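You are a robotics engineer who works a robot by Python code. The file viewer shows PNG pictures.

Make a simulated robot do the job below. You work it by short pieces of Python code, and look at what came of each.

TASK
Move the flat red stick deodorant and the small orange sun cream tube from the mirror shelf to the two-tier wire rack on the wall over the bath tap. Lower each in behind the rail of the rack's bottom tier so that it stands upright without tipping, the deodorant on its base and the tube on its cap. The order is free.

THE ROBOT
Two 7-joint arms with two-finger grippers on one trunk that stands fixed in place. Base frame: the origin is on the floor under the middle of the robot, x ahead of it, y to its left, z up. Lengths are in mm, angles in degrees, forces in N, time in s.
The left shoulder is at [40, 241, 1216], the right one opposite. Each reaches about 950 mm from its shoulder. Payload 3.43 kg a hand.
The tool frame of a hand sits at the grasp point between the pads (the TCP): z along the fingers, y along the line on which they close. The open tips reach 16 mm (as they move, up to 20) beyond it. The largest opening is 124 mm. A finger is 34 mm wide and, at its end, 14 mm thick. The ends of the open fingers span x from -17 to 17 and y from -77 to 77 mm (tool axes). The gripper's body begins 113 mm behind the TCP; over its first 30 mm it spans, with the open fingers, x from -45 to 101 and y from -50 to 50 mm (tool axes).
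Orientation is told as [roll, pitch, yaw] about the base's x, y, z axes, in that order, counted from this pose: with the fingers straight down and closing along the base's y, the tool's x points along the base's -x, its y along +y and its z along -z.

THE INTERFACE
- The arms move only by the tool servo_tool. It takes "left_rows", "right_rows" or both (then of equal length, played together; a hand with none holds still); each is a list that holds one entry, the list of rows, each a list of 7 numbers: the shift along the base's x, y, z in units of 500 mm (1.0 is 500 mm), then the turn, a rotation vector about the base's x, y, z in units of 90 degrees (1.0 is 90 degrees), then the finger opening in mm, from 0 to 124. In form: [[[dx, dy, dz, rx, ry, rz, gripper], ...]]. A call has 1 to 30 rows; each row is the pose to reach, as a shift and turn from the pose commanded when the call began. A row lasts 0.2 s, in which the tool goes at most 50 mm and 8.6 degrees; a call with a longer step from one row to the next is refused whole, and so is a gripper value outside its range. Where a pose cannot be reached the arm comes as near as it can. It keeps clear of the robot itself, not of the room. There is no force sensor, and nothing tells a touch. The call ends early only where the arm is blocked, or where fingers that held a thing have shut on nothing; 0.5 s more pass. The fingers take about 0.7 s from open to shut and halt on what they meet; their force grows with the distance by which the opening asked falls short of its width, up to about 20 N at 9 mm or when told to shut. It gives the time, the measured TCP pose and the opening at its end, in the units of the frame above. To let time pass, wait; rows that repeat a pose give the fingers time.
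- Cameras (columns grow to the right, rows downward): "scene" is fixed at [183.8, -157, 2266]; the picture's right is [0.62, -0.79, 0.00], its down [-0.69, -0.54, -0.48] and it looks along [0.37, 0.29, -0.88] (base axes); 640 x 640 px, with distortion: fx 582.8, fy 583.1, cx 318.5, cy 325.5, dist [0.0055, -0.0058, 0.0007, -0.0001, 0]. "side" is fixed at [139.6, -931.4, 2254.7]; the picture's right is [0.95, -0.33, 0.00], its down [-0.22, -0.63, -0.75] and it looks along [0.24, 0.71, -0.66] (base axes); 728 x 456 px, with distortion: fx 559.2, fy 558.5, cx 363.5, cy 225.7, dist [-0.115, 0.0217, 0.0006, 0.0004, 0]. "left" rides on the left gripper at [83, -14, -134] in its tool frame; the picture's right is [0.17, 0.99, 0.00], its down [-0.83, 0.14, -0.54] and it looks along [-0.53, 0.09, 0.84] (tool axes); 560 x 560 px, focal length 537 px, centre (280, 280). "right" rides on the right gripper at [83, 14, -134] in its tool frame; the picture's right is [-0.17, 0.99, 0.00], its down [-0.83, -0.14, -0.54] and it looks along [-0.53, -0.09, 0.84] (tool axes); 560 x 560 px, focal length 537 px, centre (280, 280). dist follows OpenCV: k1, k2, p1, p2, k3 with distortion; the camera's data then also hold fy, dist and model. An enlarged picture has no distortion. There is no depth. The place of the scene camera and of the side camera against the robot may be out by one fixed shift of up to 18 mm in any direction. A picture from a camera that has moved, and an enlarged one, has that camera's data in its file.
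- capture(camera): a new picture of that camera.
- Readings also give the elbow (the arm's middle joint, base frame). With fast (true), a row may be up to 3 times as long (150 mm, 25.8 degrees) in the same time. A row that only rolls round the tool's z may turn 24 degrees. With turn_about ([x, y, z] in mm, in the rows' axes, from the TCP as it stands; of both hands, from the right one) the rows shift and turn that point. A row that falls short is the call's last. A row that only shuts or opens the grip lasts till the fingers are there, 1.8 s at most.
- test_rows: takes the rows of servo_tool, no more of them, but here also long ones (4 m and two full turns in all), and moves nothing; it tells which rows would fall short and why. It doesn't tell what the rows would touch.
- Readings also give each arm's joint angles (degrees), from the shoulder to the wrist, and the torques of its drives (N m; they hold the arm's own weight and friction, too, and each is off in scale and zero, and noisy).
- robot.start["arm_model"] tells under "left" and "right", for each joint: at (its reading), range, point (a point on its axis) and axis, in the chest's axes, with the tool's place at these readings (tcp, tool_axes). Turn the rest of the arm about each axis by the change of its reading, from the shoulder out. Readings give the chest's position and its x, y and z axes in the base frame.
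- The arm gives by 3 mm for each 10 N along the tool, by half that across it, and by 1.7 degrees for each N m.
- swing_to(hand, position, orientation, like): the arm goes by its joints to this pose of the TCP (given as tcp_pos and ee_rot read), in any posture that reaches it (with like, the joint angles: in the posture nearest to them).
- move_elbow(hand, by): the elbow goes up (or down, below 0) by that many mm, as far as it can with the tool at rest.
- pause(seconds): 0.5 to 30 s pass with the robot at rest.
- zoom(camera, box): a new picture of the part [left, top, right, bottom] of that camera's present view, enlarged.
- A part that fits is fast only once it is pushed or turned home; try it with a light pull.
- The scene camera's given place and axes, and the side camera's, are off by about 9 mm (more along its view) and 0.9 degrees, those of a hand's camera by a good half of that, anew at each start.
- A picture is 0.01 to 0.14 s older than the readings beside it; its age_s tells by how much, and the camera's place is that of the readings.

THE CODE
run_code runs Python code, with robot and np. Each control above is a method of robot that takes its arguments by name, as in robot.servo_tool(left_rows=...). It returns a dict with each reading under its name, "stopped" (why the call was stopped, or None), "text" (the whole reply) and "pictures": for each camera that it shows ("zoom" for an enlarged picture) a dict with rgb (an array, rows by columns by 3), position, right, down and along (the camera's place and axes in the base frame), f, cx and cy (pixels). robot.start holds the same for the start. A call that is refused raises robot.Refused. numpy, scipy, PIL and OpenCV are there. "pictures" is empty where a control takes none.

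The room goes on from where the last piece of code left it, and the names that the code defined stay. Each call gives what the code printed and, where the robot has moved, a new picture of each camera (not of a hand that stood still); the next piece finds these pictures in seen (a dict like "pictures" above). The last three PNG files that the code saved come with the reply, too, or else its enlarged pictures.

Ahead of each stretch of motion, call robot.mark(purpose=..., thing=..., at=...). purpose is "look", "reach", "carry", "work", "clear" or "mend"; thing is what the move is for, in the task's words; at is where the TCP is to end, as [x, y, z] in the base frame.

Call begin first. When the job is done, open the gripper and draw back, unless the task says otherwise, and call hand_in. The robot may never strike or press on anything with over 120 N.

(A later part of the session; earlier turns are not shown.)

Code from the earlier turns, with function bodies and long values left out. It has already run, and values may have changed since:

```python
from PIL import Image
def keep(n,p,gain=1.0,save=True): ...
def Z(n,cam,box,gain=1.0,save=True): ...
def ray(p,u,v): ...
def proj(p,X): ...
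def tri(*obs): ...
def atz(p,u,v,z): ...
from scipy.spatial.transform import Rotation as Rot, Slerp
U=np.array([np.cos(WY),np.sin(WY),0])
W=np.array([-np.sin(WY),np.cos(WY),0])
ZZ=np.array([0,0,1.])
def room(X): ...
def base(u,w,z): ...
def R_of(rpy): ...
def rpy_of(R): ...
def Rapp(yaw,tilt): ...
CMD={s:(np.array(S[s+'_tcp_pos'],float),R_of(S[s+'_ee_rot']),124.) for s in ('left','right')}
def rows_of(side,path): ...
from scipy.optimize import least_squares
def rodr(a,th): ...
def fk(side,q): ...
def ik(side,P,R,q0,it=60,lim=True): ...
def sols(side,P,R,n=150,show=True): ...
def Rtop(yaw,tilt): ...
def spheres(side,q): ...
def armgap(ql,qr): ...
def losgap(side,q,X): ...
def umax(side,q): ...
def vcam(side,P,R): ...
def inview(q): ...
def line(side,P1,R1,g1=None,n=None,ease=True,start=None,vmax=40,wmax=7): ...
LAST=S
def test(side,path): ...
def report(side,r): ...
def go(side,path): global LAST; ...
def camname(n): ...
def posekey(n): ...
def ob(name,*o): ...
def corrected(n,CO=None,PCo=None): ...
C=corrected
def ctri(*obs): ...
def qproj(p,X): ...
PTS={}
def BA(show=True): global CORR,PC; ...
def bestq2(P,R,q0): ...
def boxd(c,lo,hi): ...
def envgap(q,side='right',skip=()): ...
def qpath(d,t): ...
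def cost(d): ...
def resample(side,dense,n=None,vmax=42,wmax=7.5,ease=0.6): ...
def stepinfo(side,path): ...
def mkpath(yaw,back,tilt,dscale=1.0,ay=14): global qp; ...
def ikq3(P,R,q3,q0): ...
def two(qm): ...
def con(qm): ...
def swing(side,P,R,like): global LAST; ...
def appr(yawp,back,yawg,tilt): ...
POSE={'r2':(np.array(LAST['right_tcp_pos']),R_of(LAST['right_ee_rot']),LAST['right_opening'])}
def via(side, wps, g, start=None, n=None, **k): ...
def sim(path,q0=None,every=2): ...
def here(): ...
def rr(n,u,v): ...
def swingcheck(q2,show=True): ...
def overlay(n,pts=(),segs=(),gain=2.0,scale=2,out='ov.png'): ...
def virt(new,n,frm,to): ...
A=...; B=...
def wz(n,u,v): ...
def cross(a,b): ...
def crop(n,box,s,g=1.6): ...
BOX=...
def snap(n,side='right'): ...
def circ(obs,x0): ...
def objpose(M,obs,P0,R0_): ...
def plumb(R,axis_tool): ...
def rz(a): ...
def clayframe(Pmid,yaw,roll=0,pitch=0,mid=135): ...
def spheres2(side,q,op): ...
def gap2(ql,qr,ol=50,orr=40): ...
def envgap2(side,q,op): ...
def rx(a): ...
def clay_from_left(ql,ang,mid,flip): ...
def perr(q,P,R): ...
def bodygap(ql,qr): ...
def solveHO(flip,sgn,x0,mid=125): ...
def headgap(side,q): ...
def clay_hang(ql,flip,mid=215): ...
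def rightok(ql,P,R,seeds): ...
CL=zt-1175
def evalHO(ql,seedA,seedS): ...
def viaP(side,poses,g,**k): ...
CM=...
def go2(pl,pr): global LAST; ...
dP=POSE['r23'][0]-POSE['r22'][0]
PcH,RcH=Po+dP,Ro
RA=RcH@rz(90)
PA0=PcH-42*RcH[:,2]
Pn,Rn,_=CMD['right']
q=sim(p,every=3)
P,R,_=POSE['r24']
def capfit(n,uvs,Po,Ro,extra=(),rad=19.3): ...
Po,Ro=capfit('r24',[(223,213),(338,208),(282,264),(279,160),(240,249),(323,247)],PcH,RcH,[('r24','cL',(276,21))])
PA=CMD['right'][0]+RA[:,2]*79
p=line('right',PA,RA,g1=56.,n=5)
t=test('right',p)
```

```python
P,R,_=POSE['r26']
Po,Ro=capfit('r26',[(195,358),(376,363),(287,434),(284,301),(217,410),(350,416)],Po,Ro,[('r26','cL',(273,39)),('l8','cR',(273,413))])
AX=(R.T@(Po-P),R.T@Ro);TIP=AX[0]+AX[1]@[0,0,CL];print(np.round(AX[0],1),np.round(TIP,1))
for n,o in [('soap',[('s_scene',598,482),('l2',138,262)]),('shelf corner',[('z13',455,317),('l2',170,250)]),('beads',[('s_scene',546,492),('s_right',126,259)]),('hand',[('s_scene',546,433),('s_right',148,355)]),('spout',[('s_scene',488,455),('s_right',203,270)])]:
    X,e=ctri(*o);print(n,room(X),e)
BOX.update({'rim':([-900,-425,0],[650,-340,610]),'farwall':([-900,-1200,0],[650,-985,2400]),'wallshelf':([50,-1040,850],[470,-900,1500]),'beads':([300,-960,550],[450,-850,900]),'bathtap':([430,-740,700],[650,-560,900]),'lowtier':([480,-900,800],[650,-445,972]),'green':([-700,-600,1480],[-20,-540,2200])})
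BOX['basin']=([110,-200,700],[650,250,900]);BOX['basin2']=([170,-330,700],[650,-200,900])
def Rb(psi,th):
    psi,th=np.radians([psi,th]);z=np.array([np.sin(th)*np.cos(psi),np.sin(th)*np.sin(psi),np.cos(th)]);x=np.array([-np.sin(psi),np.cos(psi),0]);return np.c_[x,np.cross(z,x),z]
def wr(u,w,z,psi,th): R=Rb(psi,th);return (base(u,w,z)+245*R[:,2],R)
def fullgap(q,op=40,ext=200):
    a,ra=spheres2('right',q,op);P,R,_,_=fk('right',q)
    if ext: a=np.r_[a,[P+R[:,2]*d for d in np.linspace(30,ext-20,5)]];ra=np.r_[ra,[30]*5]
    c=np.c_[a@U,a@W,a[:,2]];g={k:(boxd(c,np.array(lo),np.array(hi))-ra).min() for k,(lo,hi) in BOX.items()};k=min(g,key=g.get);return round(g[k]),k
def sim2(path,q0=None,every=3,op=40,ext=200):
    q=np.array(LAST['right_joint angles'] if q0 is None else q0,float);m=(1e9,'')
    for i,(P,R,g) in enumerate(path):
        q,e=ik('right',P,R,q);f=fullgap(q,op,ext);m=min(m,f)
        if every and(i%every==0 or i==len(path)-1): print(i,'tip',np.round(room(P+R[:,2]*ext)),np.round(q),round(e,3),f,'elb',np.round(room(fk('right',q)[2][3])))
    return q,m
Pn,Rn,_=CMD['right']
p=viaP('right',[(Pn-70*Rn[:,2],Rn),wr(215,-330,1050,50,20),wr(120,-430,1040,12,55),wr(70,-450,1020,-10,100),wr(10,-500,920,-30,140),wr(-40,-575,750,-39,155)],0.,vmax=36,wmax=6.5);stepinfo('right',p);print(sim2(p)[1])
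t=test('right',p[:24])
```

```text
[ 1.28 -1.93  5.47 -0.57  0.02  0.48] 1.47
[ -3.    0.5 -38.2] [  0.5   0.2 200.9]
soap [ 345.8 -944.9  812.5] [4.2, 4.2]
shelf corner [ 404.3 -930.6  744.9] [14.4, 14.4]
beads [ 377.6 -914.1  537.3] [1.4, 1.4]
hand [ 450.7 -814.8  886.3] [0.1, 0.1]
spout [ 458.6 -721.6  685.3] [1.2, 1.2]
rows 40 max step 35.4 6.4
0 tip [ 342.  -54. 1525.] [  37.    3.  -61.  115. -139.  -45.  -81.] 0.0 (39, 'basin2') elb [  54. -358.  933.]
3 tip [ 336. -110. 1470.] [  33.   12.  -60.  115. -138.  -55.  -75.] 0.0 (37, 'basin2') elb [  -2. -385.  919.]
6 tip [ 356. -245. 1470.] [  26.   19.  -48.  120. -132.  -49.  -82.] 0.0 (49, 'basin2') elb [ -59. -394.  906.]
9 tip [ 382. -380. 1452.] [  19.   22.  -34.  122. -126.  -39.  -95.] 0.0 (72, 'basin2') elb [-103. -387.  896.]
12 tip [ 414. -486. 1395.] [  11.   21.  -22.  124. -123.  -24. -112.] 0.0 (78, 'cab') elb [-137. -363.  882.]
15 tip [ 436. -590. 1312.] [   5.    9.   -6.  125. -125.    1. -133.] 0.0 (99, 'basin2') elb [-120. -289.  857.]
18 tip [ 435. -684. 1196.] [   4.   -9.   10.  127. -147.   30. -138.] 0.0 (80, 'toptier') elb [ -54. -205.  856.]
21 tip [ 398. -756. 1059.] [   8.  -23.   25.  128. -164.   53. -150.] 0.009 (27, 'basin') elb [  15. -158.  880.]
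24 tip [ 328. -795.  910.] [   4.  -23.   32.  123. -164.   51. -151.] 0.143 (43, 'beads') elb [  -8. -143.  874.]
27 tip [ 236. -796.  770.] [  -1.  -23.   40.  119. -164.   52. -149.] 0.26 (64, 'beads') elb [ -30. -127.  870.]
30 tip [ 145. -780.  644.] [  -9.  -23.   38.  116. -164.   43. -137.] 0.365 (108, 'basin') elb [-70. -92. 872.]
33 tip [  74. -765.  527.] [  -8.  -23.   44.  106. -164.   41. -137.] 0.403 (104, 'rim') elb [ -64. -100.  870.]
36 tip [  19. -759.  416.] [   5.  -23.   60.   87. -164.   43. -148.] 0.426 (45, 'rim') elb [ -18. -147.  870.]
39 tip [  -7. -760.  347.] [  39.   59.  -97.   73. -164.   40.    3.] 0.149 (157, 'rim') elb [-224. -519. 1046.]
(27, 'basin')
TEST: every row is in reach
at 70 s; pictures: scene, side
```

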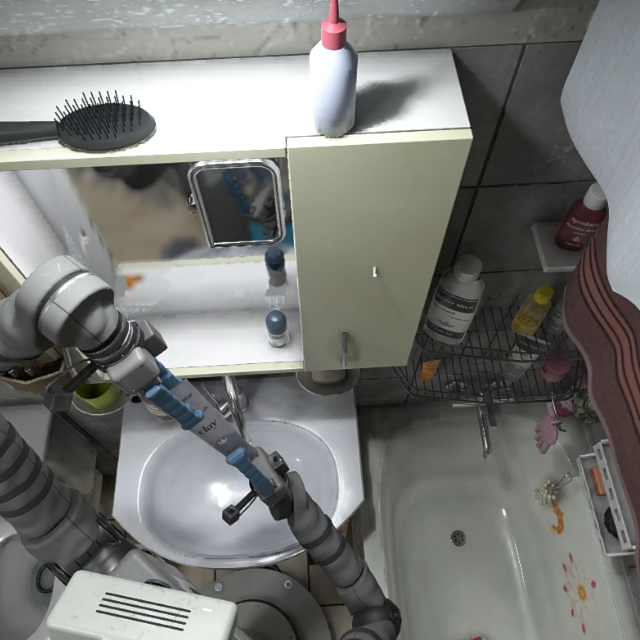

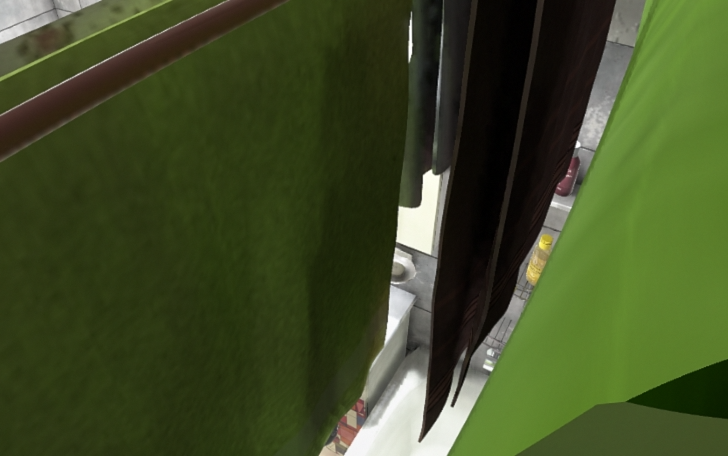

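```python
def tp(u,w,z,psi,th,fl=0): R=Rb(psi,th)@rz(180*fl);return (base(u,w,z)-R@TIP,R)
for fl in(0,1):
    stroke=[(*tp(*x,fl),0) for x in np.linspace([-8,-750,252,-39,153],[-50,-520,250,-39,180],10)]
    print('flip',fl)
    for q in sols('right',*stroke[0][:2],120,False):
        q2=q.copy();ok=True;m6=180
        for P,R,g in stroke:
            q2,e=ik('right',P,R,q2);ok&=e<1e-3;m6=min(m6,abs(q2[5]))
        print(np.round(q),'->',np.round(q2),ok,round(m6),np.round(room(fk('right',q2)[2][3])),fullgap(q2))
```

```text
flip 0
[ 11.   2.  45.  46.   3. -34.  95.] -> [  8.  -9.  55.  69.  10. -79. 102.] True 34 [ -56. -226.  856.] (37, 'rim')
[  4.  20.  -2.  46.  13. -34. 139.] -> [ -8.  20.   1.  69.  44. -75. 141.] True 34 [-223. -293.  871.] (37, 'rim')
[ 23.  -4.  80.  46.  -3. -31.  63.] -> [ 27. -15.  91.  69. -14. -68.  75.] True 31 [  41. -267.  894.] (34, 'basin')
[  6.  29. -26.  46.  16. -33. 160.] -> [ -4.  37. -27.  69.  55. -63. 155.] True 33 [-257. -370.  912.] (37, 'rim')
[ 36.  -2. 114.  46.  -6. -27.  28.] -> [ 47.  -8. 128.  69. -37. -50.  47.] True 27 [  84. -356.  954.] (37, 'rim')
[ 44.   3. 138.  46.  -5. -25.  -0.] -> [ 55.   0. 147.  69. -48. -38.  31.] True 25 [  75. -411.  986.] (37, 'rim')
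[  26.   40.  -86.   46.   20.  -28. -153.] -> [  46.   46. -125.   69.   68.  -23. -172.] True 23 [-153. -514. 1014.] (37, 'rim')
[  34.   39. -108.   46.   19.  -26. -136.] -> [  50.   44. -134.   69.   67.  -18. -166.] True 18 [-132. -519. 1020.] (37, 'rim')
[  43.   35. -134.   46.   16.  -24. -112.] -> [  55.   40. -146.   69.   60.  -12. -154.] True 12 [-102. -522. 1026.] (37, 'rim')
[  15.   -1.   58.   46.  164.   33. -113.] -> [   7.   -8.   52.   69.  146.   79. -121.] True 33 [ -63. -226.  854.] (37, 'rim')
[  24.   -4.   83.   46.  161.   31. -136.] -> [  23.  -15.   83.   69.  132.   71. -138.] True 31 [  24. -254.  884.] (37, 'rim')
[  34.   -3.  108.   46.  160.   28. -160.] -> [  41.  -12.  115.   69.  121.   57. -153.] True 28 [  76. -319.  930.] (36, 'basin2')
[ 44.   3. 137.  46. 162.  25. 168.] -> [ 55.  -2. 147.  77. 129.  43. 172.] False 25 [  84. -402.  986.] (17, 'rim')
flip 1
[ 10.   3.  41.  46.   4. -34. -81.] -> [  6.  -8.  50.  69.  13. -79. -75.] True 34 [ -69. -226.  853.] (37, 'rim')
[  5.  11.  21.  46.   8. -34. -61.] -> [ -3.   3.  28.  69.  28. -80. -57.] True 34 [-147. -240.  850.] (37, 'rim')
[  22.   -4.   77.   46.   -3.  -31. -114.] -> [  26.  -15.   88.   69.  -12.  -69. -102.] True 31 [  35. -262.  890.] (35, 'basin')
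[  6.  29. -25.  46.  16. -33. -21.] -> [ -4.  36. -26.  69.  55. -64. -25.] True 33 [-256. -366.  909.] (37, 'rim')
[  33.   -3.  106.   46.   -6.  -28. -144.] -> [  43.  -11.  120.   69.  -32.  -55. -126.] True 28 [  81. -331.  939.] (35, 'basin2')
[ 13.  36. -53.  46.  19. -31.   2.] -> [ 11.  47. -60.  69.  63. -49. -13.] True 31 [-244. -440.  955.] (37, 'rim')
[  41.    1.  128.   46.   -6.  -26. -168.] -> [  55.   -1.  145.   69.  -47.  -39. -146.] True 26 [  78. -404.  982.] (37, 'rim')
[ 22.  39. -76.  46.  20. -29.  19.] -> [ 26.  50. -88.  69.  67. -39.  -5.] True 29 [-215. -480.  984.] (37, 'rim')
[  33.   39. -107.   46.   19.  -26.   43.] -> [  49.   45. -132.   69.   67.  -20.   12.] True 20 [-137. -518. 1018.] (37, 'rim')
[  45.   32. -142.   46.   15.  -23.   77.] -> [  55.   39. -147.   69.   60.  -12.   27.] True 12 [ -99. -522. 1026.] (37, 'rim')
[ 15.  -1.  58.  46. 164.  33.  67.] -> [  7.  -8.  52.  69. 146.  79.  59.] True 33 [ -63. -226.  854.] (37, 'rim')
[ 25.  -4.  84.  46. 161.  31.  43.] -> [ 24. -15.  85.  69. 131.  70.  41.] True 31 [  28. -256.  886.] (37, 'rim')
[ 36.  -2. 114.  46. 160.  27.  14.] -> [ 45. -10. 123.  69. 118.  53.  24.] True 27 [  83. -340.  945.] (37, 'basin2')
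[ 43.   2. 134.  46. 162.  25.  -8.] -> [ 55.   0. 147.  69. 113.  38.  12.] True 25 [  76. -411.  986.] (37, 'rim')
at 70 s; pictures: none, as the robot has not moved
```

```python
p=viaP('right',[(Pn-70*Rn[:,2],Rn),wr(215,-330,1060,52,22),wr(150,-420,1075,25,50)],0.,vmax=36,wmax=6.5);stepinfo('right',p);q1,m=sim2(p,every=6)
def jpath(q1,q2,show=True,op=40,ext=200):
    m=(1e9,'');xm=0
    for t in np.linspace(0,1,21):
        q=q1+(q2-q1)*t;P,R,pts,_=fk('right',q);f=fullgap(q,op,ext);m=min(m,f);xm=max(xm,abs(R[2,0]))
        if show and round(t*20)%4==0:print('   tip',np.round(room(P+R[:,2]*ext)),np.round(q),f,'x.up',round(R[2,0],2))
    return m,round(xm,2)
Pe,Re=tp(-8,-752,255,-39,162)
for q3 in(-70,-50,-30):
    qe=ikq3(Pe,Re,q3,[20,40,-50,35,-140,30,-30]);print('end',np.round(qe))
    for w_ in [(20,-500,930,-25,165),(-10,-540,880,-35,165)]:
        P2,R2=wr(*w_);q2=ikq3(P2,R2,q3,[35,55,-65,105,-135,65,-40]);print(' ',w_,np.round(q2),jpath(q1,q2,q3==-50))
```

```text
rows 16 max step 33.7 6.1
0 tip [ 342.  -54. 1526.] [  37.    3.  -61.  115. -139.  -45.  -81.] 0.0 (39, 'basin2') elb [  54. -358.  933.]
6 tip [ 364. -231. 1475.] [  27.   18.  -49.  120. -132.  -47.  -82.] 0.0 (51, 'basin2') elb [ -51. -397.  909.]
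12 tip [ 449. -457. 1404.] [  15.   20.  -22.  125. -123.  -14. -112.] 0.0 (36, 'cab') elb [-115. -369.  886.]
15 tip [ 478. -514. 1361.] [  11.   12.  -11.  126. -128.    4. -124.] 0.0 (52, 'cab') elb [ -95. -325.  869.]
end [  26.   39.  -70.   38. -136.   29.  -40.]
  (20, -500, 930, -25, 165) [  30.   69.  -70.  114. -162.   74.  -29.] ((-30, 'cab'), np.float64(0.42))
  (-10, -540, 880, -35, 165) [  27.   68.  -70.  103. -159.   64.  -22.] ((-30, 'cab'), np.float64(0.49))
end [  20.   36.  -50.   38. -146.   35.  -50.]
   tip [ 478. -514. 1361.] [  11.   12.  -11.  126. -128.    4. -124.] (52, 'cab') x.up -0.0
   tip [ 573. -434. 1186.] [  12.   22.  -19.  123. -135.   20. -107.] (-18, 'toptier') x.up 0.08
   tip [ 579. -404.  962.] [  13.   33.  -27.  121. -143.   35.  -90.] (5, 'lowtier') x.up 0.28
   tip [ 486. -432.  741.] [  13.   44.  -35.  119. -150.   50.  -73.] (20, 'lowtier') x.up 0.41
   tip [ 306. -508.  575.] [  14.   54.  -42.  116. -158.   65.  -55.] (50, 'rim') x.up 0.31
   tip [  67. -605.  500.] [  14.   65.  -50.  114. -166.   80.  -38.] (115, 'rim') x.up -0.0
  (20, -500, 930, -25, 165) [  14.   65.  -50.  114. -166.   80.  -38.] ((-21, 'cab'), np.float64(0.41))
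   tip [ 478. -514. 1361.] [  11.   12.  -11.  126. -128.    4. -124.] (52, 'cab') x.up -0.0
   tip [ 577. -453. 1168.] [  11.   22.  -19.  121. -135.   18. -106.] (-22, 'toptier') x.up 0.12
   tip [ 581. -436.  929.] [  11.   33.  -27.  116. -141.   31.  -87.] (-23, 'lowtier') x.up 0.35
   tip [ 478. -472.  696.] [  12.   43.  -35.  112. -148.   44.  -68.] (53, 'basin2') x.up 0.47
   tip [ 280. -552.  523.] [  12.   54.  -42.  107. -155.   57.  -50.] (85, 'rim') x.up 0.34
   tip [  18. -652.  450.] [  12.   65.  -50.  103. -162.   70.  -31.] (132, 'rim') x.up -0.0
  (-10, -540, 880, -35, 165) [  12.   65.  -50.  103. -162.   70.  -31.] ((-30, 'lowtier'), np.float64(0.47))
end [  15.   31.  -30.   38. -156.   39.  -61.]
  (20, -500, 930, -25, 165) [   0.   57.  -30.  114. -172.   88.  -51.] ((-30, 'lowtier'), np.float64(0.36))
  (-10, -540, 880, -35, 165) [  -1.   57.  -30.  103. -168.   78.  -43.] ((-30, 'lowtier'), np.float64(0.43))
at 70 s; pictures: none, as the robot has not moved
```

```python
pA=viaP('right',[(Pn-70*Rn[:,2],Rn),wr(215,-330,1050,52,20)],0.,vmax=36,wmax=6.5);q1,m=sim2(pA,every=0);print(np.round(q1),m,fk('right',q1)[2][3])
save=CMD['right'];CMD['right']=pA[-1]
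pB=viaP('right',[wr(110,-450,1010,12,55),wr(20,-490,980,5,100),wr(-20,-530,930,-5,145),wr(-35,-590,830,-36,163)],0.,vmax=40,wmax=7);stepinfo('right',pB)
CMD['right']=save
for q3 in(-55,-70,-85):
    q=ikq3(*pA[-1][:2],q3,q1);print('start',np.round(q),fk('right',q)[2][3]);print(sim2(pB,q,every=5)[1])
```

```text
[  24.   21.  -43.  121. -129.  -46.  -85.] (29, 'basin2') [ 200.86821581 -350.19070094  903.60778963]
rows 29 max step 38.9 6.8
start [  34.   29.  -55.  121. -110.  -58.  -95.] [ 239.4483304  -394.00976917  947.40140809]
0 tip [ 368. -313. 1465.] [  33.   30.  -54.  121. -109.  -57.  -96.] 0.0 (71, 'basin2') elb [ -85. -456.  947.]
5 tip [ 412. -510. 1372.] [  21.   40.  -40.  122.  -93.  -49. -120.] 0.0 (79, 'basin2') elb [-176. -459.  952.]
10 tip [ 430. -683. 1167.] [  10.   50.  -30.  123.  -57.  -42. -154.] 0.0 (86, 'toptier') elb [-253. -456.  974.]
15 tip [ 368. -748.  886.] [   6.   66.  -36.  122.  -17.  -45. -168.] 0.0 (48, 'bathtap') elb [-308. -482. 1051.]
20 tip [ 216. -726.  635.] [  41.   77.  -83.  117.   18.  -48. -172.] 0.0 (134, 'beads') elb [-297. -523. 1131.]
25 tip [  43. -713.  449.] [  56.   68. -109.   97.   44.  -44. -168.] 0.0 (167, 'rim') elb [-246. -542. 1117.]
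28 tip [  -6. -717.  404.] [  54.   64. -110.   87.   52.  -42. -165.] 0.0 (164, 'rim') elb [-228. -542. 1099.]
(43, 'bathtap')
start [ 46.  34. -70. 121. -95. -72. -98.] [ 278.33279586 -423.40493937 1003.38956854]
0 tip [ 368. -313. 1465.] [ 46.  36. -69. 121. -94. -71. -99.] 0.0 (71, 'basin2') elb [ -75. -504. 1004.]
5 tip [ 412. -510. 1372.] [  38.   50.  -62.  122.  -77.  -69. -118.] 0.0 (79, 'basin2') elb [-172. -519. 1024.]
10 tip [ 430. -683. 1167.] [  32.   62.  -61.  123.  -49.  -63. -137.] 0.0 (86, 'toptier') elb [-244. -520. 1059.]
15 tip [ 368. -748.  886.] [  31.   73.  -67.  122.  -21.  -53. -151.] 0.0 (48, 'bathtap') elb [-290. -518. 1104.]
20 tip [ 216. -726.  635.] [  41.   77.  -83.  117.   18.  -48. -172.] 0.0 (134, 'beads') elb [-297. -523. 1131.]
25 tip [  43. -713.  449.] [  56.   68. -109.   97.   44.  -44. -168.] 0.0 (167, 'rim') elb [-246. -542. 1117.]
28 tip [  -6. -717.  404.] [  54.   64. -110.   87.   52.  -42. -165.] 0.0 (164, 'rim') elb [-228. -542. 1099.]
(43, 'bathtap')
start [ 60.  37. -85. 121. -82. -86. -98.] [ 310.45560272 -435.07689028 1059.75987434]
0 tip [ 368. -313. 1465.] [ 59.  38. -85. 121. -81. -85. -99.] 0.0 (71, 'basin2') elb [ -59. -534. 1061.]
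5 tip [ 412. -510. 1372.] [  55.   53.  -82.  122.  -66.  -83. -114.] 0.0 (79, 'basin2') elb [-157. -548. 1079.]
10 tip [ 430. -683. 1167.] [  52.   65.  -84.  123.  -44.  -74. -128.] 0.0 (86, 'toptier') elb [-227. -544. 1105.]
15 tip [ 368. -748.  886.] [  52.   74.  -91.  122.  -21.  -58. -142.] 0.0 (48, 'bathtap') elb [-274. -535. 1134.]
20 tip [ 216. -726.  635.] [  56.   76. -100.  117.   16.  -48. -166.] 0.0 (134, 'beads') elb [-286. -532. 1146.]
25 tip [  43. -713.  449.] [  56.   68. -109.   97.   44.  -44. -168.] 0.0 (167, 'rim') elb [-246. -542. 1117.]
28 tip [  -6. -717.  404.] [  54.   64. -110.   87.   52.  -42. -165.] 0.0 (164, 'rim') elb [-228. -542. 1099.]
(43, 'bathtap')
at 70 s; pictures: none, as the robot has not moved
```

```python
def wr1(u,w,z,psi,th): P,R=wr(u,w,z,psi,th);return P,R@rz(180)
wpts=[(Pn-70*Rn[:,2],Rn),wr1(240,-290,1040,-85,5),wr1(190,-350,1000,-55,45),wr1(150,-400,970,-42,95),wr1(70,-480,910,-39,140),wr1(-25,-570,790,-39,158)]
p=viaP('right',wpts,0.,vmax=40,wmax=7);stepinfo('right',p);q,m=sim2(p,every=3);print(m)
stroke=[(*tp(*x,1),0) for x in np.linspace([-8,-750,252,-39,158],[-50,-520,250,-39,180],7)];sim2(stroke,q)
t=test('right',p[:28])
```

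```text
rows 36 max step 39.0 6.8
0 tip [ 343.  -54. 1524.] [  37.    3.  -61.  115. -139.  -45.  -81.] 0.0 (39, 'basin2') elb [  54. -358.  933.]
3 tip [ 308. -122. 1474.] [  33.   13.  -61.  115. -136.  -61.  -68.] 0.0 (38, 'basin2') elb [  -2. -388.  921.]
6 tip [ 239. -262. 1484.] [  30.   17.  -55.  117. -123.  -75.  -46.] 0.0 (38, 'basin2') elb [ -38. -397.  914.]
9 tip [ 191. -410. 1468.] [  24.   19.  -47.  118. -110.  -84.  -26.] 0.0 (43, 'basin2') elb [ -66. -388.  901.]
12 tip [ 163. -548. 1403.] [ 17.  19. -38. 119. -97. -89.  -6.] 0.0 (35, 'basin2') elb [ -99. -364.  884.]
15 tip [ 158. -680. 1297.] [ 10.  16. -30. 119. -83. -88.   2.] 0.0 (23, 'basin2') elb [-118. -329.  868.]
18 tip [ 175. -781. 1156.] [  5.  12. -23. 118. -66. -83.  -1.] 0.0 (18, 'basin2') elb [-124. -298.  859.]
21 tip [ 197. -836.  995.] [  2.  10. -15. 118. -47. -78.  -7.] 0.0 (22, 'basin2') elb [-131. -278.  855.]
24 tip [ 201. -829.  826.] [ -2.   8.  -9. 118. -25. -78. -15.] 0.0 (30, 'basin2') elb [-143. -256.  852.]
27 tip [ 160. -792.  668.] [ -4.   7.   0. 115.  -2. -84. -24.] 0.0 (66, 'basin2') elb [-154. -247.  851.]
30 tip [  99. -750.  524.] [ -6.  10.   7. 105.  16. -85. -29.] 0.0 (126, 'basin2') elb [-177. -257.  855.]
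33 tip [  29. -734.  409.] [ -6.  17.  10.  89.  27. -77. -36.] 0.0 (143, 'rim') elb [-204. -291.  866.]
35 tip [   4. -734.  377.] [ -5.  19.  10.  82.  29. -73. -40.] 0.0 (145, 'rim') elb [-210. -303.  870.]
(18, 'basin2')
0 tip [  -8. -750.  253.] [  8.  20.   2.  43.  22. -40. -51.] 0.0 (92, 'rim') elb [-151. -356.  880.]
3 tip [ -28. -635.  252.] [ -2.  18.   6.  61.  32. -62. -47.] 0.0 (71, 'rim') elb [-190. -311.  868.]
6 tip [ -50. -520.  251.] [ -7.  16.   8.  69.  40. -77. -43.] 0.0 (37, 'rim') elb [-208. -278.  864.]
TEST: every row is in reach
at 70 s; pictures: scene, side
```

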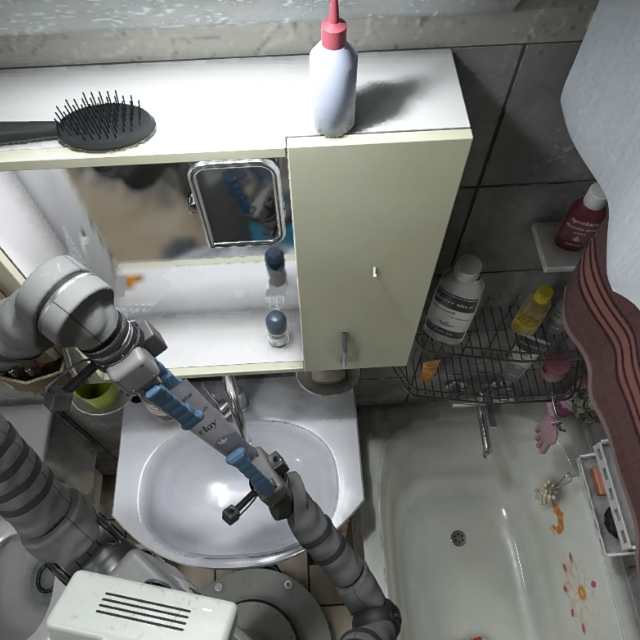

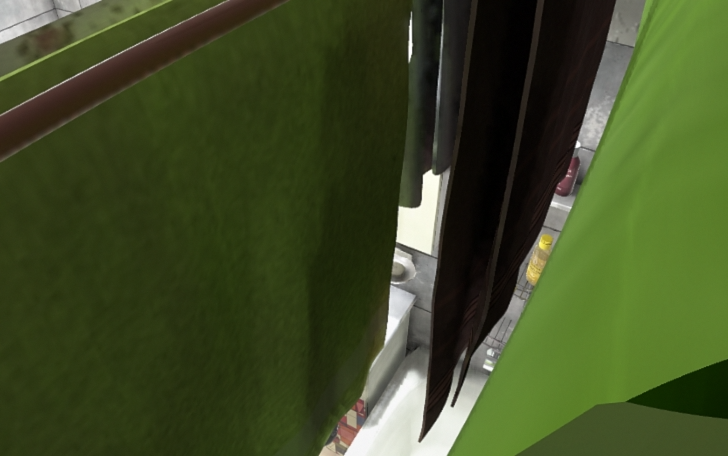

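```python
def safe(p,lim=15,op=40,ext=200,every=0):
    stepinfo('right',p);q,m=sim2(p,every=every,op=op,ext=ext);print('gap',m,np.round(q));t=test('right',p)
    if 'every row' in t['text'] and m[0]>=lim: return go('right',p)
    print('NOT RUN');return None
robot.mark(purpose='mend',thing='flat red stick deodorant (rake it within reach)',at=wr1(-25,-570,790,-39,158)[0].tolist())
r=safe(viaP('right',[(Pn-70*Rn[:,2],Rn),wr1(230,-295,1045,-85,5),wr1(170,-365,1010,-55,45)],0.,vmax=38,wmax=6.5))
if r and not r['stopped'] and r['right_opening']>33:
    r=safe(viaP('right',[wr1(120,-415,980,-42,95),wr1(55,-485,910,-39,140),wr1(-25,-570,790,-39,158)],0.,vmax=38,wmax=6.5))
    snap('r27')
```

```text
rows 18 max step 36.1 6.2
gap (29, 'basin2') [  9.  19. -28. 122. -83. -86.   1.]
TEST: every row is in reach
t 74.2 stopped None | tcp [467.7, -305.3, 1182.6] room [ 152.7 -537.3 1182.6] rot [-134.9, 0.1, 35.2] open 35.0 
 q [8.2, 17.5, -26.9, 122.3, -84.8, -83.9, 0.7] elbow [119.9, -337.1, 869.4] 
 tq [11.27, 0.87, 3.57, 5.17, -1.12, -0.18, -0.12]
 err [ 0.6  0.5 -0.6] [0.02 0.14 0.2 ]
rows 23 max step 36.3 6.2
gap (33, 'basin2') [ -5.  19.  11.  82.  29. -73. -40.]
TEST: every row is in reach
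t 79.2 stopped None | tcp [424.3, -503.4, 562.9] room [ -10.  -658.3  562.9] rot [-22.1, -0.1, 51.2] open 35.0 
 q [-5.5, 19.9, 9.4, 82.4, 29.4, -72.0, -38.8] elbow [40.1, -369.7, 870.3] 
 tq [8.2, 11.06, 3.47, 5.12, -0.59, 0.12, -0.23]
 err [-2.1  0.9  0.1] [ 0.02 -0.14  0.2 ]
at 79 s; pictures: scene, right, side
```

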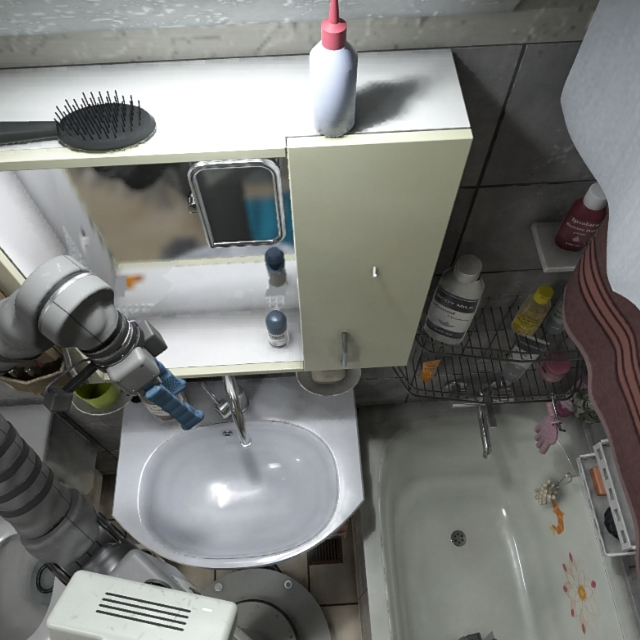

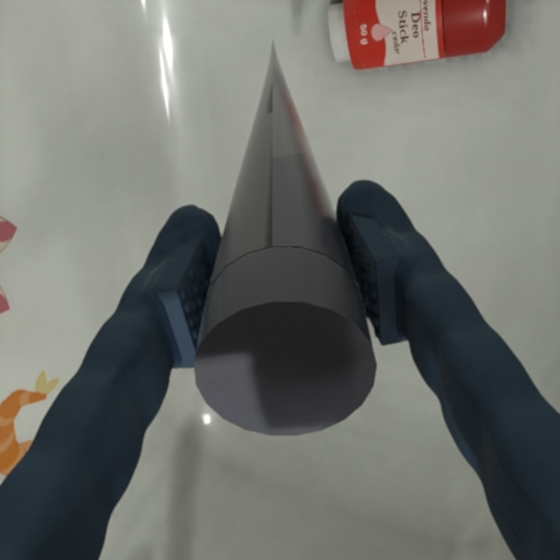

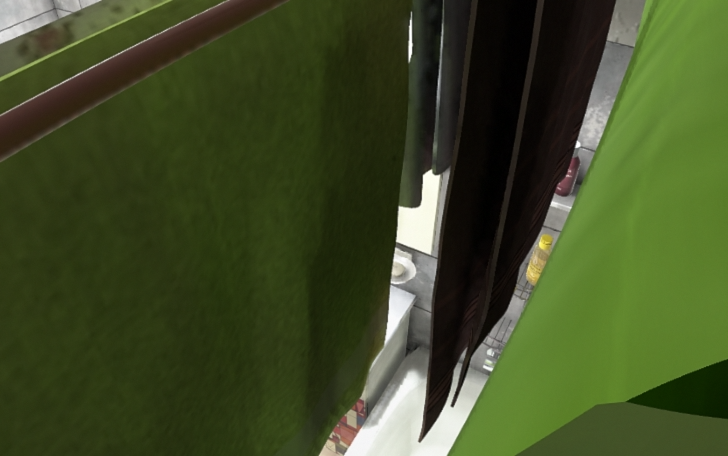

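```python
Z('r27a','right',[320,0,510,190],1.3)
d=PTS['labTL']-PTS['labTR'];yd=np.degrees(np.arctan2(d[1],d[0]))-90;print(yd)
Rd0=rz(12);Pd0=PTS['drop']+Rd0@[15.5,0,0];Pd0[2]=1237
DM={k:Rd0.T@(PTS[k]-Pd0) for k in('drop','50g','labTR','labTL','labBR','labBL')};print({k:np.round(v,1) for k,v in DM.items()})
```

```text
10.892438295509152
{'drop': array([-15.5,   0. ,  43.6]), '50g': array([-14.9,   0.1,  23.2]), 'labTR': array([ -8.1, -25.3,  72.8]), 'labTL': array([-7.1, 25.5, 71. ]), 'labBR': array([ -7.4, -25. ,  33.6]), 'labBL': array([-9.7, 24.7, 36.5])}
at 79 s; pictures: r27a.png
```

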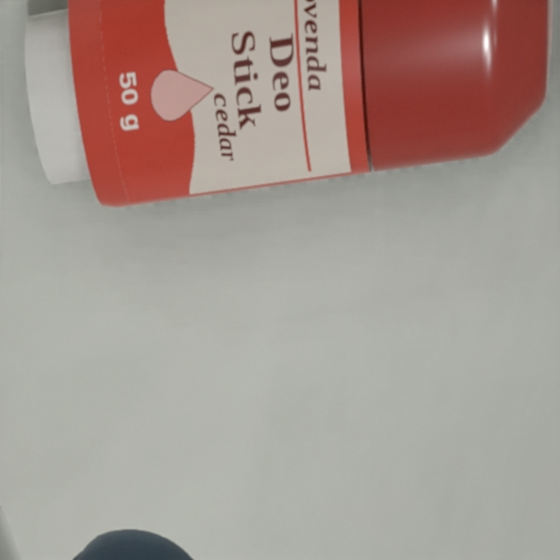

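```python
zz=(A-B)/np.linalg.norm(A-B);R0_=np.c_[-ZZ,np.cross(zz,-ZZ),zz]
Pd,Rd=objpose(DM,[('r27a','drop',(213,89)),('r27a','50g',(128,101)),('r27a','labTR',(350,174)),('r27a','labBR',(190,193)),('r6a','drop',(329,294)),('r6a','50g',(394,275)),('r6a','labTR',(211,234)),('r6a','labBR',(336,200)),('r6a','labTL',(255,383))],B,R0_)
print(room(Pd),room(Rd[:,2]*100),room(Rd[:,0]*100))
for n,uv,x in [('dial end',(27,70),-13),('dial corner',(51,183),0),('body corner',(110,207),0),('cap shoulder',(497,152),0),('cap top',(545,100),0),('cap top',(548,40),-8)]:
    c,d=ray(C('r27a'),*uv);c=Rd.T@(c-Pd);d=Rd.T@d;print(n,np.round(c+d*(x-c[0])/d[0],1))
print('drop tri',room(ctri(('r27a',213,89),('r6a',329,294))[0]))
```

```text
pose delta [-1.54  2.55  2.09 -5.02  2.35  0.77] rms 2.58
[  -9.3 -734.5  260.7] [-19.6  98.   -2.2] [ -8.8  -4.  -99.5]
dial end [-13.    9.6  -2.1]
dial corner [  0.  -21.4  -4.1]
body corner [  0.  -29.   10.6]
cap shoulder [  0.  -25.5 104.2]
cap top [  0.  -15.1 114.2]
cap top [ -8.   -0.3 114.5]
drop tri [ -16.7 -691.4  275.3]
at 79 s; pictures: none, as the robot has not moved
```

```python
DM={k:v+[0,0,3] for k,v in DM.items()};Pd=Pd-3*Rd[:,2];DL=117.5
PSI=-37.7
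def tipat(w,z,th,psi=None,du=0): return tp(-8.7-0.2*(w+737.5)+du,w,z,PSI if psi is None else psi,th,1)
robot.mark(purpose='mend',thing='flat red stick deodorant (rake it within reach)',at=tipat(-665,253,168)[0].tolist())
r=safe(viaP('right',[tipat(-764,315,157),tipat(-760,254,157)],0.,vmax=22))
if r and not r['stopped']:
    snap('r28');r=safe(viaP('right',[tipat(-715,253,162),tipat(-665,253,168)],0.,vmax=10));snap('r29')
    Image.fromarray(np.vstack([crop(n,(0,0,560,200),1,1.2) for n in('r28','r29')])).save('two.png')
```

```text
rows 9 max step 19.0 0.6
gap (95, 'rim') [  9.  21.   1.  41.  22. -38. -53.]
TEST: every row is in reach
t 81.5 stopped None | tcp [434.1, -525.7, 437.1] room [ -17.3 -681.5  437.1] rot [-22.8, -0.4, 52.5] open 35.0 
 q [9.0, 21.1, -0.2, 41.4, 23.4, -37.9, -52.8] elbow [127.3, -372.7, 883.4] 
 tq [11.57, 10.51, 2.32, 3.52, -0.4, 0.28, -0.18]
 err [ 0.3  2.3 -1.9] [ 0.44 -0.09  0.2 ]
rows 9 max step 8.8 1.7
gap (90, 'rim') [  2.  21.   3.  56.  34. -59. -49.]
TEST: every row is in reach
t 83.8 stopped None | tcp [384.2, -490.2, 449.2] room [ -31.6 -622.   449.2] rot [-12.2, -0.3, 52.4] open 35.0 
 q [1.6, 19.9, 4.6, 56.1, 32.8, -58.7, -50.3] elbow [83.7, -369.3, 871.6] 
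 tq [8.86, 9.94, 2.78, 4.21, -0.15, -0.1, -0.25]
 err [-2.   1.1 -0.4] [ 0.12 -0.34  0.1 ]
at 84 s; pictures: scene, right, side, two.png
```

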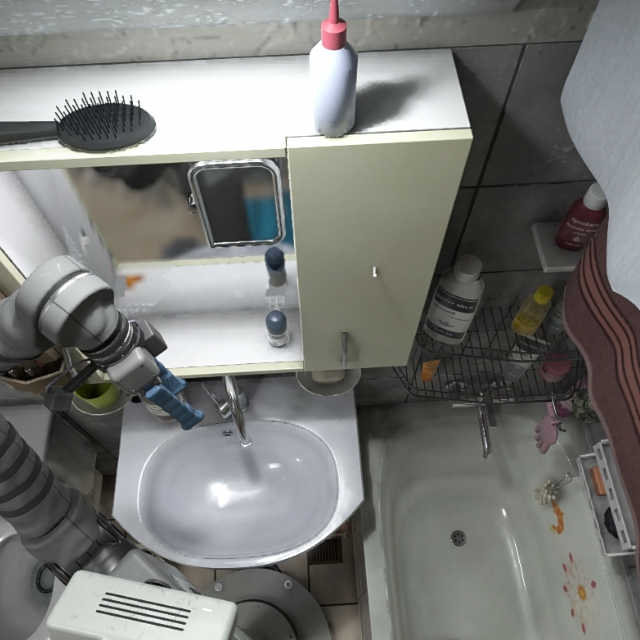

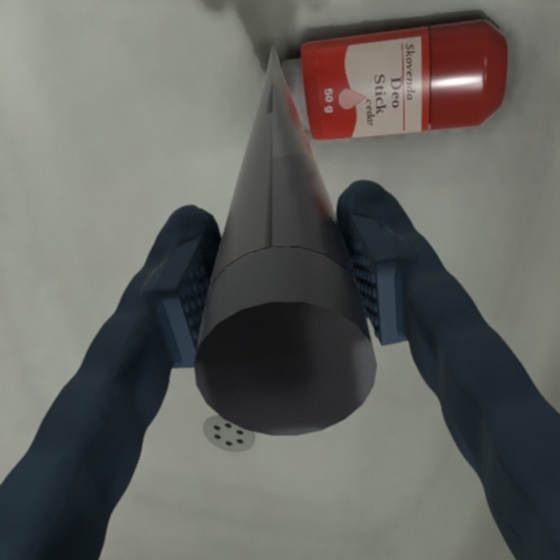

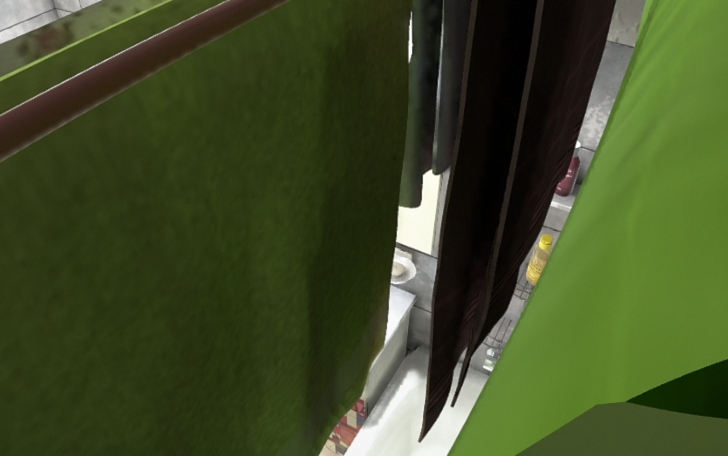

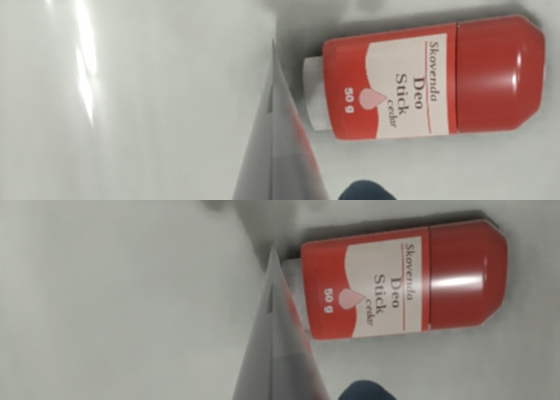

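```python
def deopose(n,pts,guess=None):
    global Pd,Rd
    g=guess or (Pd,Rd);obs=[(n,k,uv) for k,uv in pts.items()]
    for _ in range(3):
        def f(x):
            Rr=Rot.from_rotvec(x[3:],degrees=True).as_matrix()@g[1]
            return np.r_[np.concatenate([qproj(C(m),g[0]+x[:3]+Rr@DM[k])-uv for m,k,uv in obs]),x/30]
        s=least_squares(f,np.zeros(6));g=(g[0]+s.x[:3],Rot.from_rotvec(s.x[3:],degrees=True).as_matrix()@g[1])
    Pd,Rd=g;P,R,_=POSE[n.rstrip('abc')]
    print('rms',round(np.sqrt(np.mean(s.fun**2)),2),'base',room(Pd),'top',room(Pd+DL*Rd[:,2]),'axis',room(Rd[:,2]*100),'n',room(Rd[:,0]*100),'| tip',room(P+R@TIP),'base in tool',np.round(R.T@(Pd-P),1))
Z('r29a','right',[260,0,520,260],1.2)
deopose('r29',{'drop':(365,96),'50g':(328,100),'labTR':(422,131),'labTL':(421,37),'labBR':(353,137),'labBL':(348,45)})
```

```text
rms 0.93 base [ -26.8 -660.9  264.1] top [ -47.9 -545.3  264.9] axis [-17.9  98.4   0.8] n [-10.8  -1.2 -99.4] | tip [ -22.7 -666.1  252.6] base in tool [  3.5   3.6 188.5]
at 84 s; pictures: r29a.png
```

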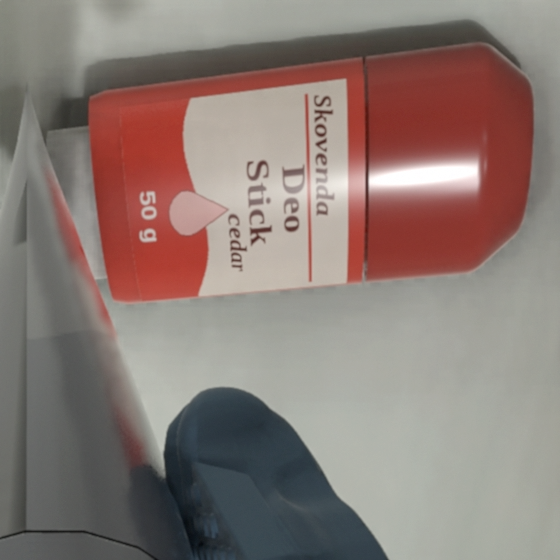

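```python
r=safe(viaP('right',[tp(-33,-642,252,-42,174,1),tp(-41,-615,252,-47,179,1)],0.,vmax=7));snap('r30')
```

```text
rows 5 max step 6.2 5.0
gap (98, 'rim') [  7.  20.   9.  50.  40. -72. -45.]
TEST: every row is in reach
t 85.2 stopped None | tcp [372.2, -489.5, 453.9] room [ -40.2 -613.6  453.9] rot [-2.3, -0.4, 43.0] open 35.0 
 q [5.7, 19.9, 8.7, 52.0, 40.0, -71.1, -44.2] elbow [106.7, -371.9, 877.9] 
 tq [7.59, 7.41, 1.76, 3.33, 0.59, -1.09, -0.1]
 err [ 1.5 -1.2  1. ] [-0.68 -1.18 -0.  ]
at 85 s; pictures: scene, right, side
```

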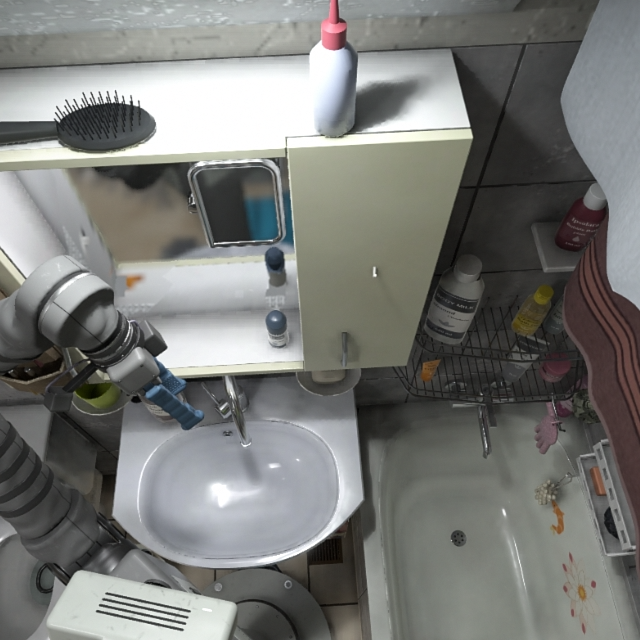

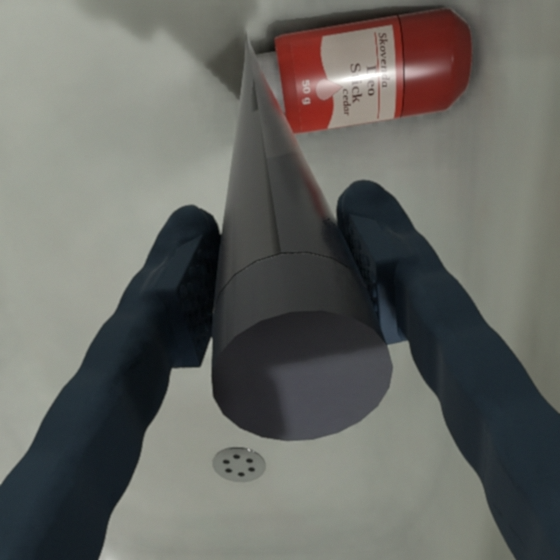

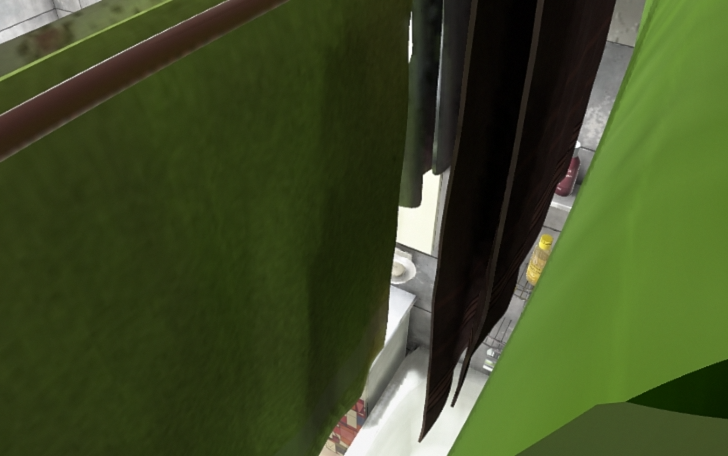

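```python
Z('r30a','right',[230,0,490,260],1.2)
deopose('r30',{'drop':(341,86),'50g':(306,92),'labTR':(396,117),'labTL':(392,24),'labBR':(329,128),'labBL':(323,36)})
def tooltip(n,uvs,corner):
    global AX,TIP
    P,R,_=POSE[n];Po,Ro=capfit(n,uvs,P+R@AX[0],R@AX[1],[(n,'cL',corner)])
    AX=(R.T@(Po-P),R.T@Ro);TIP=AX[0]+AX[1]@[0,0,CL];print('cap',np.round(AX[0],1),'tip',np.round(TIP,1),room(P+R@TIP))
tooltip('r30',[(212,378),(392,370),(300,440),(305,311),(235,418),(370,414)],(247,32))
```

```text
rms 0.85 base [ -46.3 -634.4  266.3] top [ -50.3 -517.   265.5] axis [-3.4 99.9 -0.7] n [-10.4  -1.  -99.5] | tip [ -39.1 -623.4  253.4] base in tool [  8.  -11.1 188.4]
[-2.61  2.91  2.58 -3.74  0.39 11.25] 0.68
cap [ -3.1   4.3 -41. ] tip [  9.   -7.5 197.6] [ -47.3 -631.3  257. ]
at 85 s; pictures: r30a.png
```

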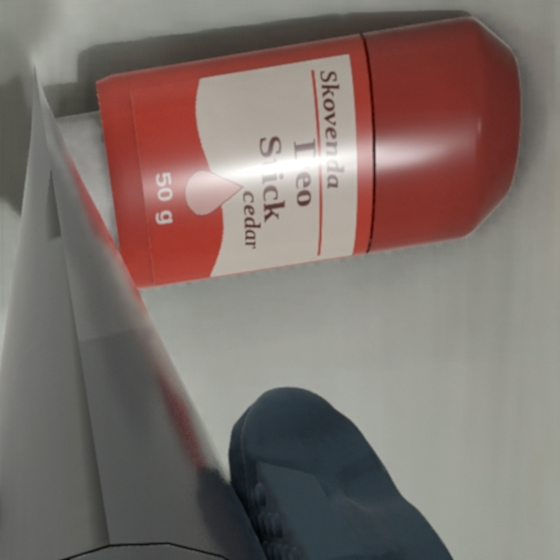

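```python
def tooltip(n,uvs,corner):
    global AX,TIP
    P,R,_=POSE[n];R00=R@rz(-90);P00=P+R@[0,0,-39.]
    def un(x): return P00+R@x[:3],R@Rot.from_rotvec([x[3],x[4],0],degrees=True).as_matrix()@rz(-90)
    def f(x):
        Pp,Rr=un(x);o=[]
        for uv in uvs:
            c,d=ray(C(n),*uv);c=Rr.T@(c-Pp);d=Rr.T@d;X=c-d*c[2]/d[2];o.append(3*(np.hypot(X[0],X[1])-19.3))
        return np.r_[o,qproj(C(n),Pp+Rr@CM['cL'])-corner]
    s=least_squares(f,np.zeros(5));Po,Ro=un(s.x);AX=(R.T@(Po-P),R.T@Ro);TIP=AX[0]+AX[1]@[0,0,CL];print(np.round(s.x,1),'cap',np.round(AX[0],1),'tip',np.round(TIP,1),room(P+R@TIP))
tooltip('r29',[(195,358),(376,363),(287,434),(284,301),(217,410),(350,416)],(273,39))
tooltip('r30',[(212,378),(392,370),(300,440),(305,311),(235,418),(370,414)],(246,31.5))
def bl(u,w,z,th,psi=-48):
    R=Rb(psi,th)@rz(180)@(AX[1]@rz(90)).T;return (base(u,w,z)-R@TIP,R)
Pc_,Rc_,_=CMD['right'];print('commanded tip',room(Pc_+Rc_@TIP))
r=safe(viaP('right',[bl(-46,-639,255,176),bl(-46,-641,249,177)],0.,vmax=4));snap('r31');P,R,_=POSE['r31'];print(room(P+R@TIP));Z('r31a','right',[200,0,340,140],1.3)
```

```text
[-0.6  0.8 -1.6 -0.   0.8] cap [ -0.6   0.8 -40.6] tip [  2.5   1.  198.5] [ -24.9 -665.3  254.8]
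[-3.1  4.5 -2.   4.2  2.9] cap [ -3.1   4.5 -41. ] tip [  8.9 -13.1 197.2] [ -47.1 -636.8  257.6]
commanded tip [ -48.9 -628.5  255.9]
rows 9 max step 3.6 0.8
gap (122, 'rim') [ 13.  22.  10.  38.  45. -68. -53.]
TEST: every row is in reach
t 87.4 stopped None | tcp [379.2, -507.6, 445.9] room [ -46.8 -631.9  445.9] rot [1.2, -3.0, 42.3] open 35.0 
 q [12.5, 22.3, 9.6, 38.7, 45.3, -68.0, -53.3] elbow [142.4, -385.3, 893.2] 
 tq [11.61, 12.05, 1.67, 3.54, -0.29, 0.03, -0.09]
 err [ 0.1  0.4 -0.8] [ 0.09 -0.1   0.25]
[ -46.2 -640.7  249.2]
at 87 s; pictures: scene, right, side, r31a.png
```

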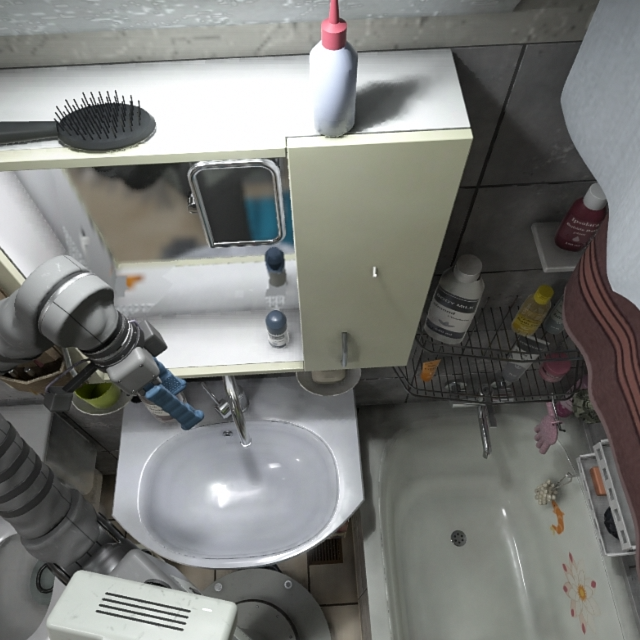

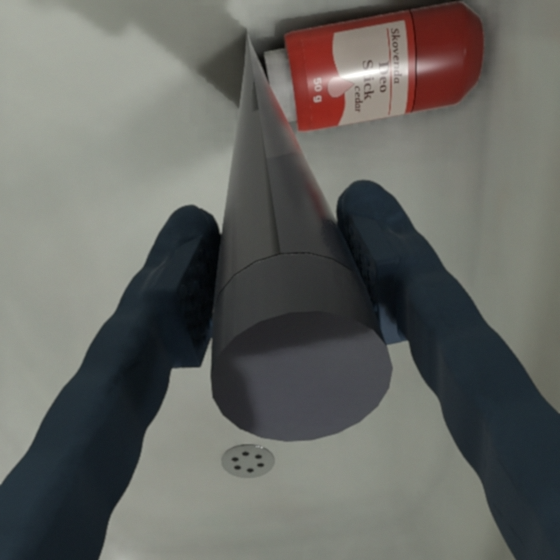

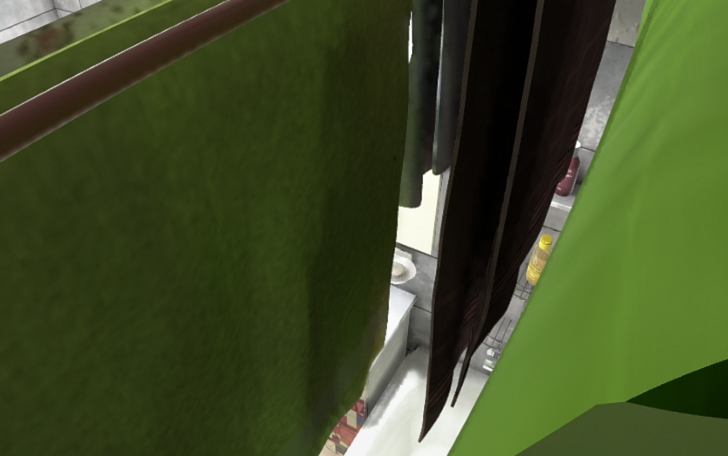

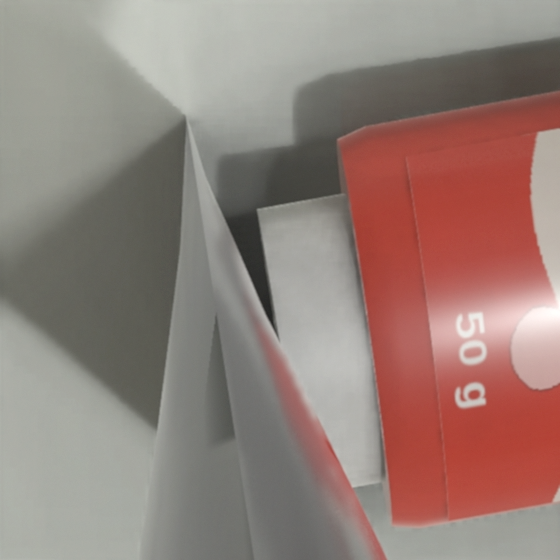

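```python
POLY=np.array([(0,8),(0,-8),(10,15),(10,-15),(103,15),(103,-15),(117.5,13),(117.5,-13),(117.5,0),(0,0)],float)
def place(al,sig,w0):
    a_=np.radians(al);X=POLY[:,:1]*[-np.cos(a_),np.sin(a_)]+POLY[:,1:]*[np.sin(a_),np.cos(a_)]
    X[:,1]+=249-X[:,1].min();X[:,0]+=(w0+(X[:,1]-249)/np.tan(np.radians(sig))-X[:,0]).min();return X
for al in range(0,100,10):print(al,[np.round(place(al,s_,w_)[7],1) for s_,w_ in((74,-516.5),(90,-514.5))])
def arc(al,pre,th=177,lag=0,sig=80,w0=-515.7,u=-46):
    X=place(al,sig,w0);fl=np.radians(180-th+5)
    w=min(X[7,0],X[6,0]-(X[6,1]-X[7,1])*np.tan(fl))-1.0
    return bl(u,w+pre,X[7,1]-1.2-lag,th)
path=[(*arc(0,pre),0.) for pre in(-1,2,4.5)]+[(*arc(al,4.5),0.) for al in(1.5,4,7,11,15,19,23,27,31,34,35)]
robot.mark(purpose='mend',thing='flat red stick deodorant (stand it up against the bath wall)',at=arc(85,0)[0].tolist())
r=safe(path);snap('r32');P,R,_=POSE['r32'];print(room(P+R@TIP));Z('r32a','right',[220,0,500,280],1.3)
```

```text
0 [array([-632.,  251.]), array([-632.,  251.])]
10 [array([-631.6,  269.6]), array([-633.9,  269.6])]
20 [array([-628.9,  287.6]), array([-632.1,  287.6])]
30 [array([-624.5,  304.5]), array([-626.8,  304.5])]
40 [array([-616.5,  320.7]), array([-618. ,  320.7])]
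50 [array([-605.2,  335.8]), array([-606.1,  335.8])]
60 [array([-591.1,  348.3]), array([-592.5,  348.3])]
70 [array([-574.9,  357.7]), array([-577.6,  357.7])]
80 [array([-558.8,  363.8]), array([-560.7,  363.8])]
90 [array([-541.6,  366.5]), array([-542.5,  366.5])]
rows 14 max step 7.5 0.0
gap (128, 'rim') [  1.  21.  14.  66.  50. -87. -39.]
TEST: every row is in reach
t 90.7 stopped None | tcp [364.5, -491.0, 508.8] room [ -47.  -609.7  508.8] rot [0.7, -3.0, 42.1] open 35.0 
 q [-0.1, 21.0, 13.6, 67.2, 49.6, -86.4, -38.9] elbow [67.1, -381.4, 877.2] 
 tq [7.61, 9.5, 2.82, 4.21, 0.18, -0.45, -0.08]
 err [ 0.4 -0.2  0. ] [-0.28 -0.44  0.03]
[ -46.1 -621.3  311.2]
at 91 s; pictures: scene, right, side, r32a.png
```

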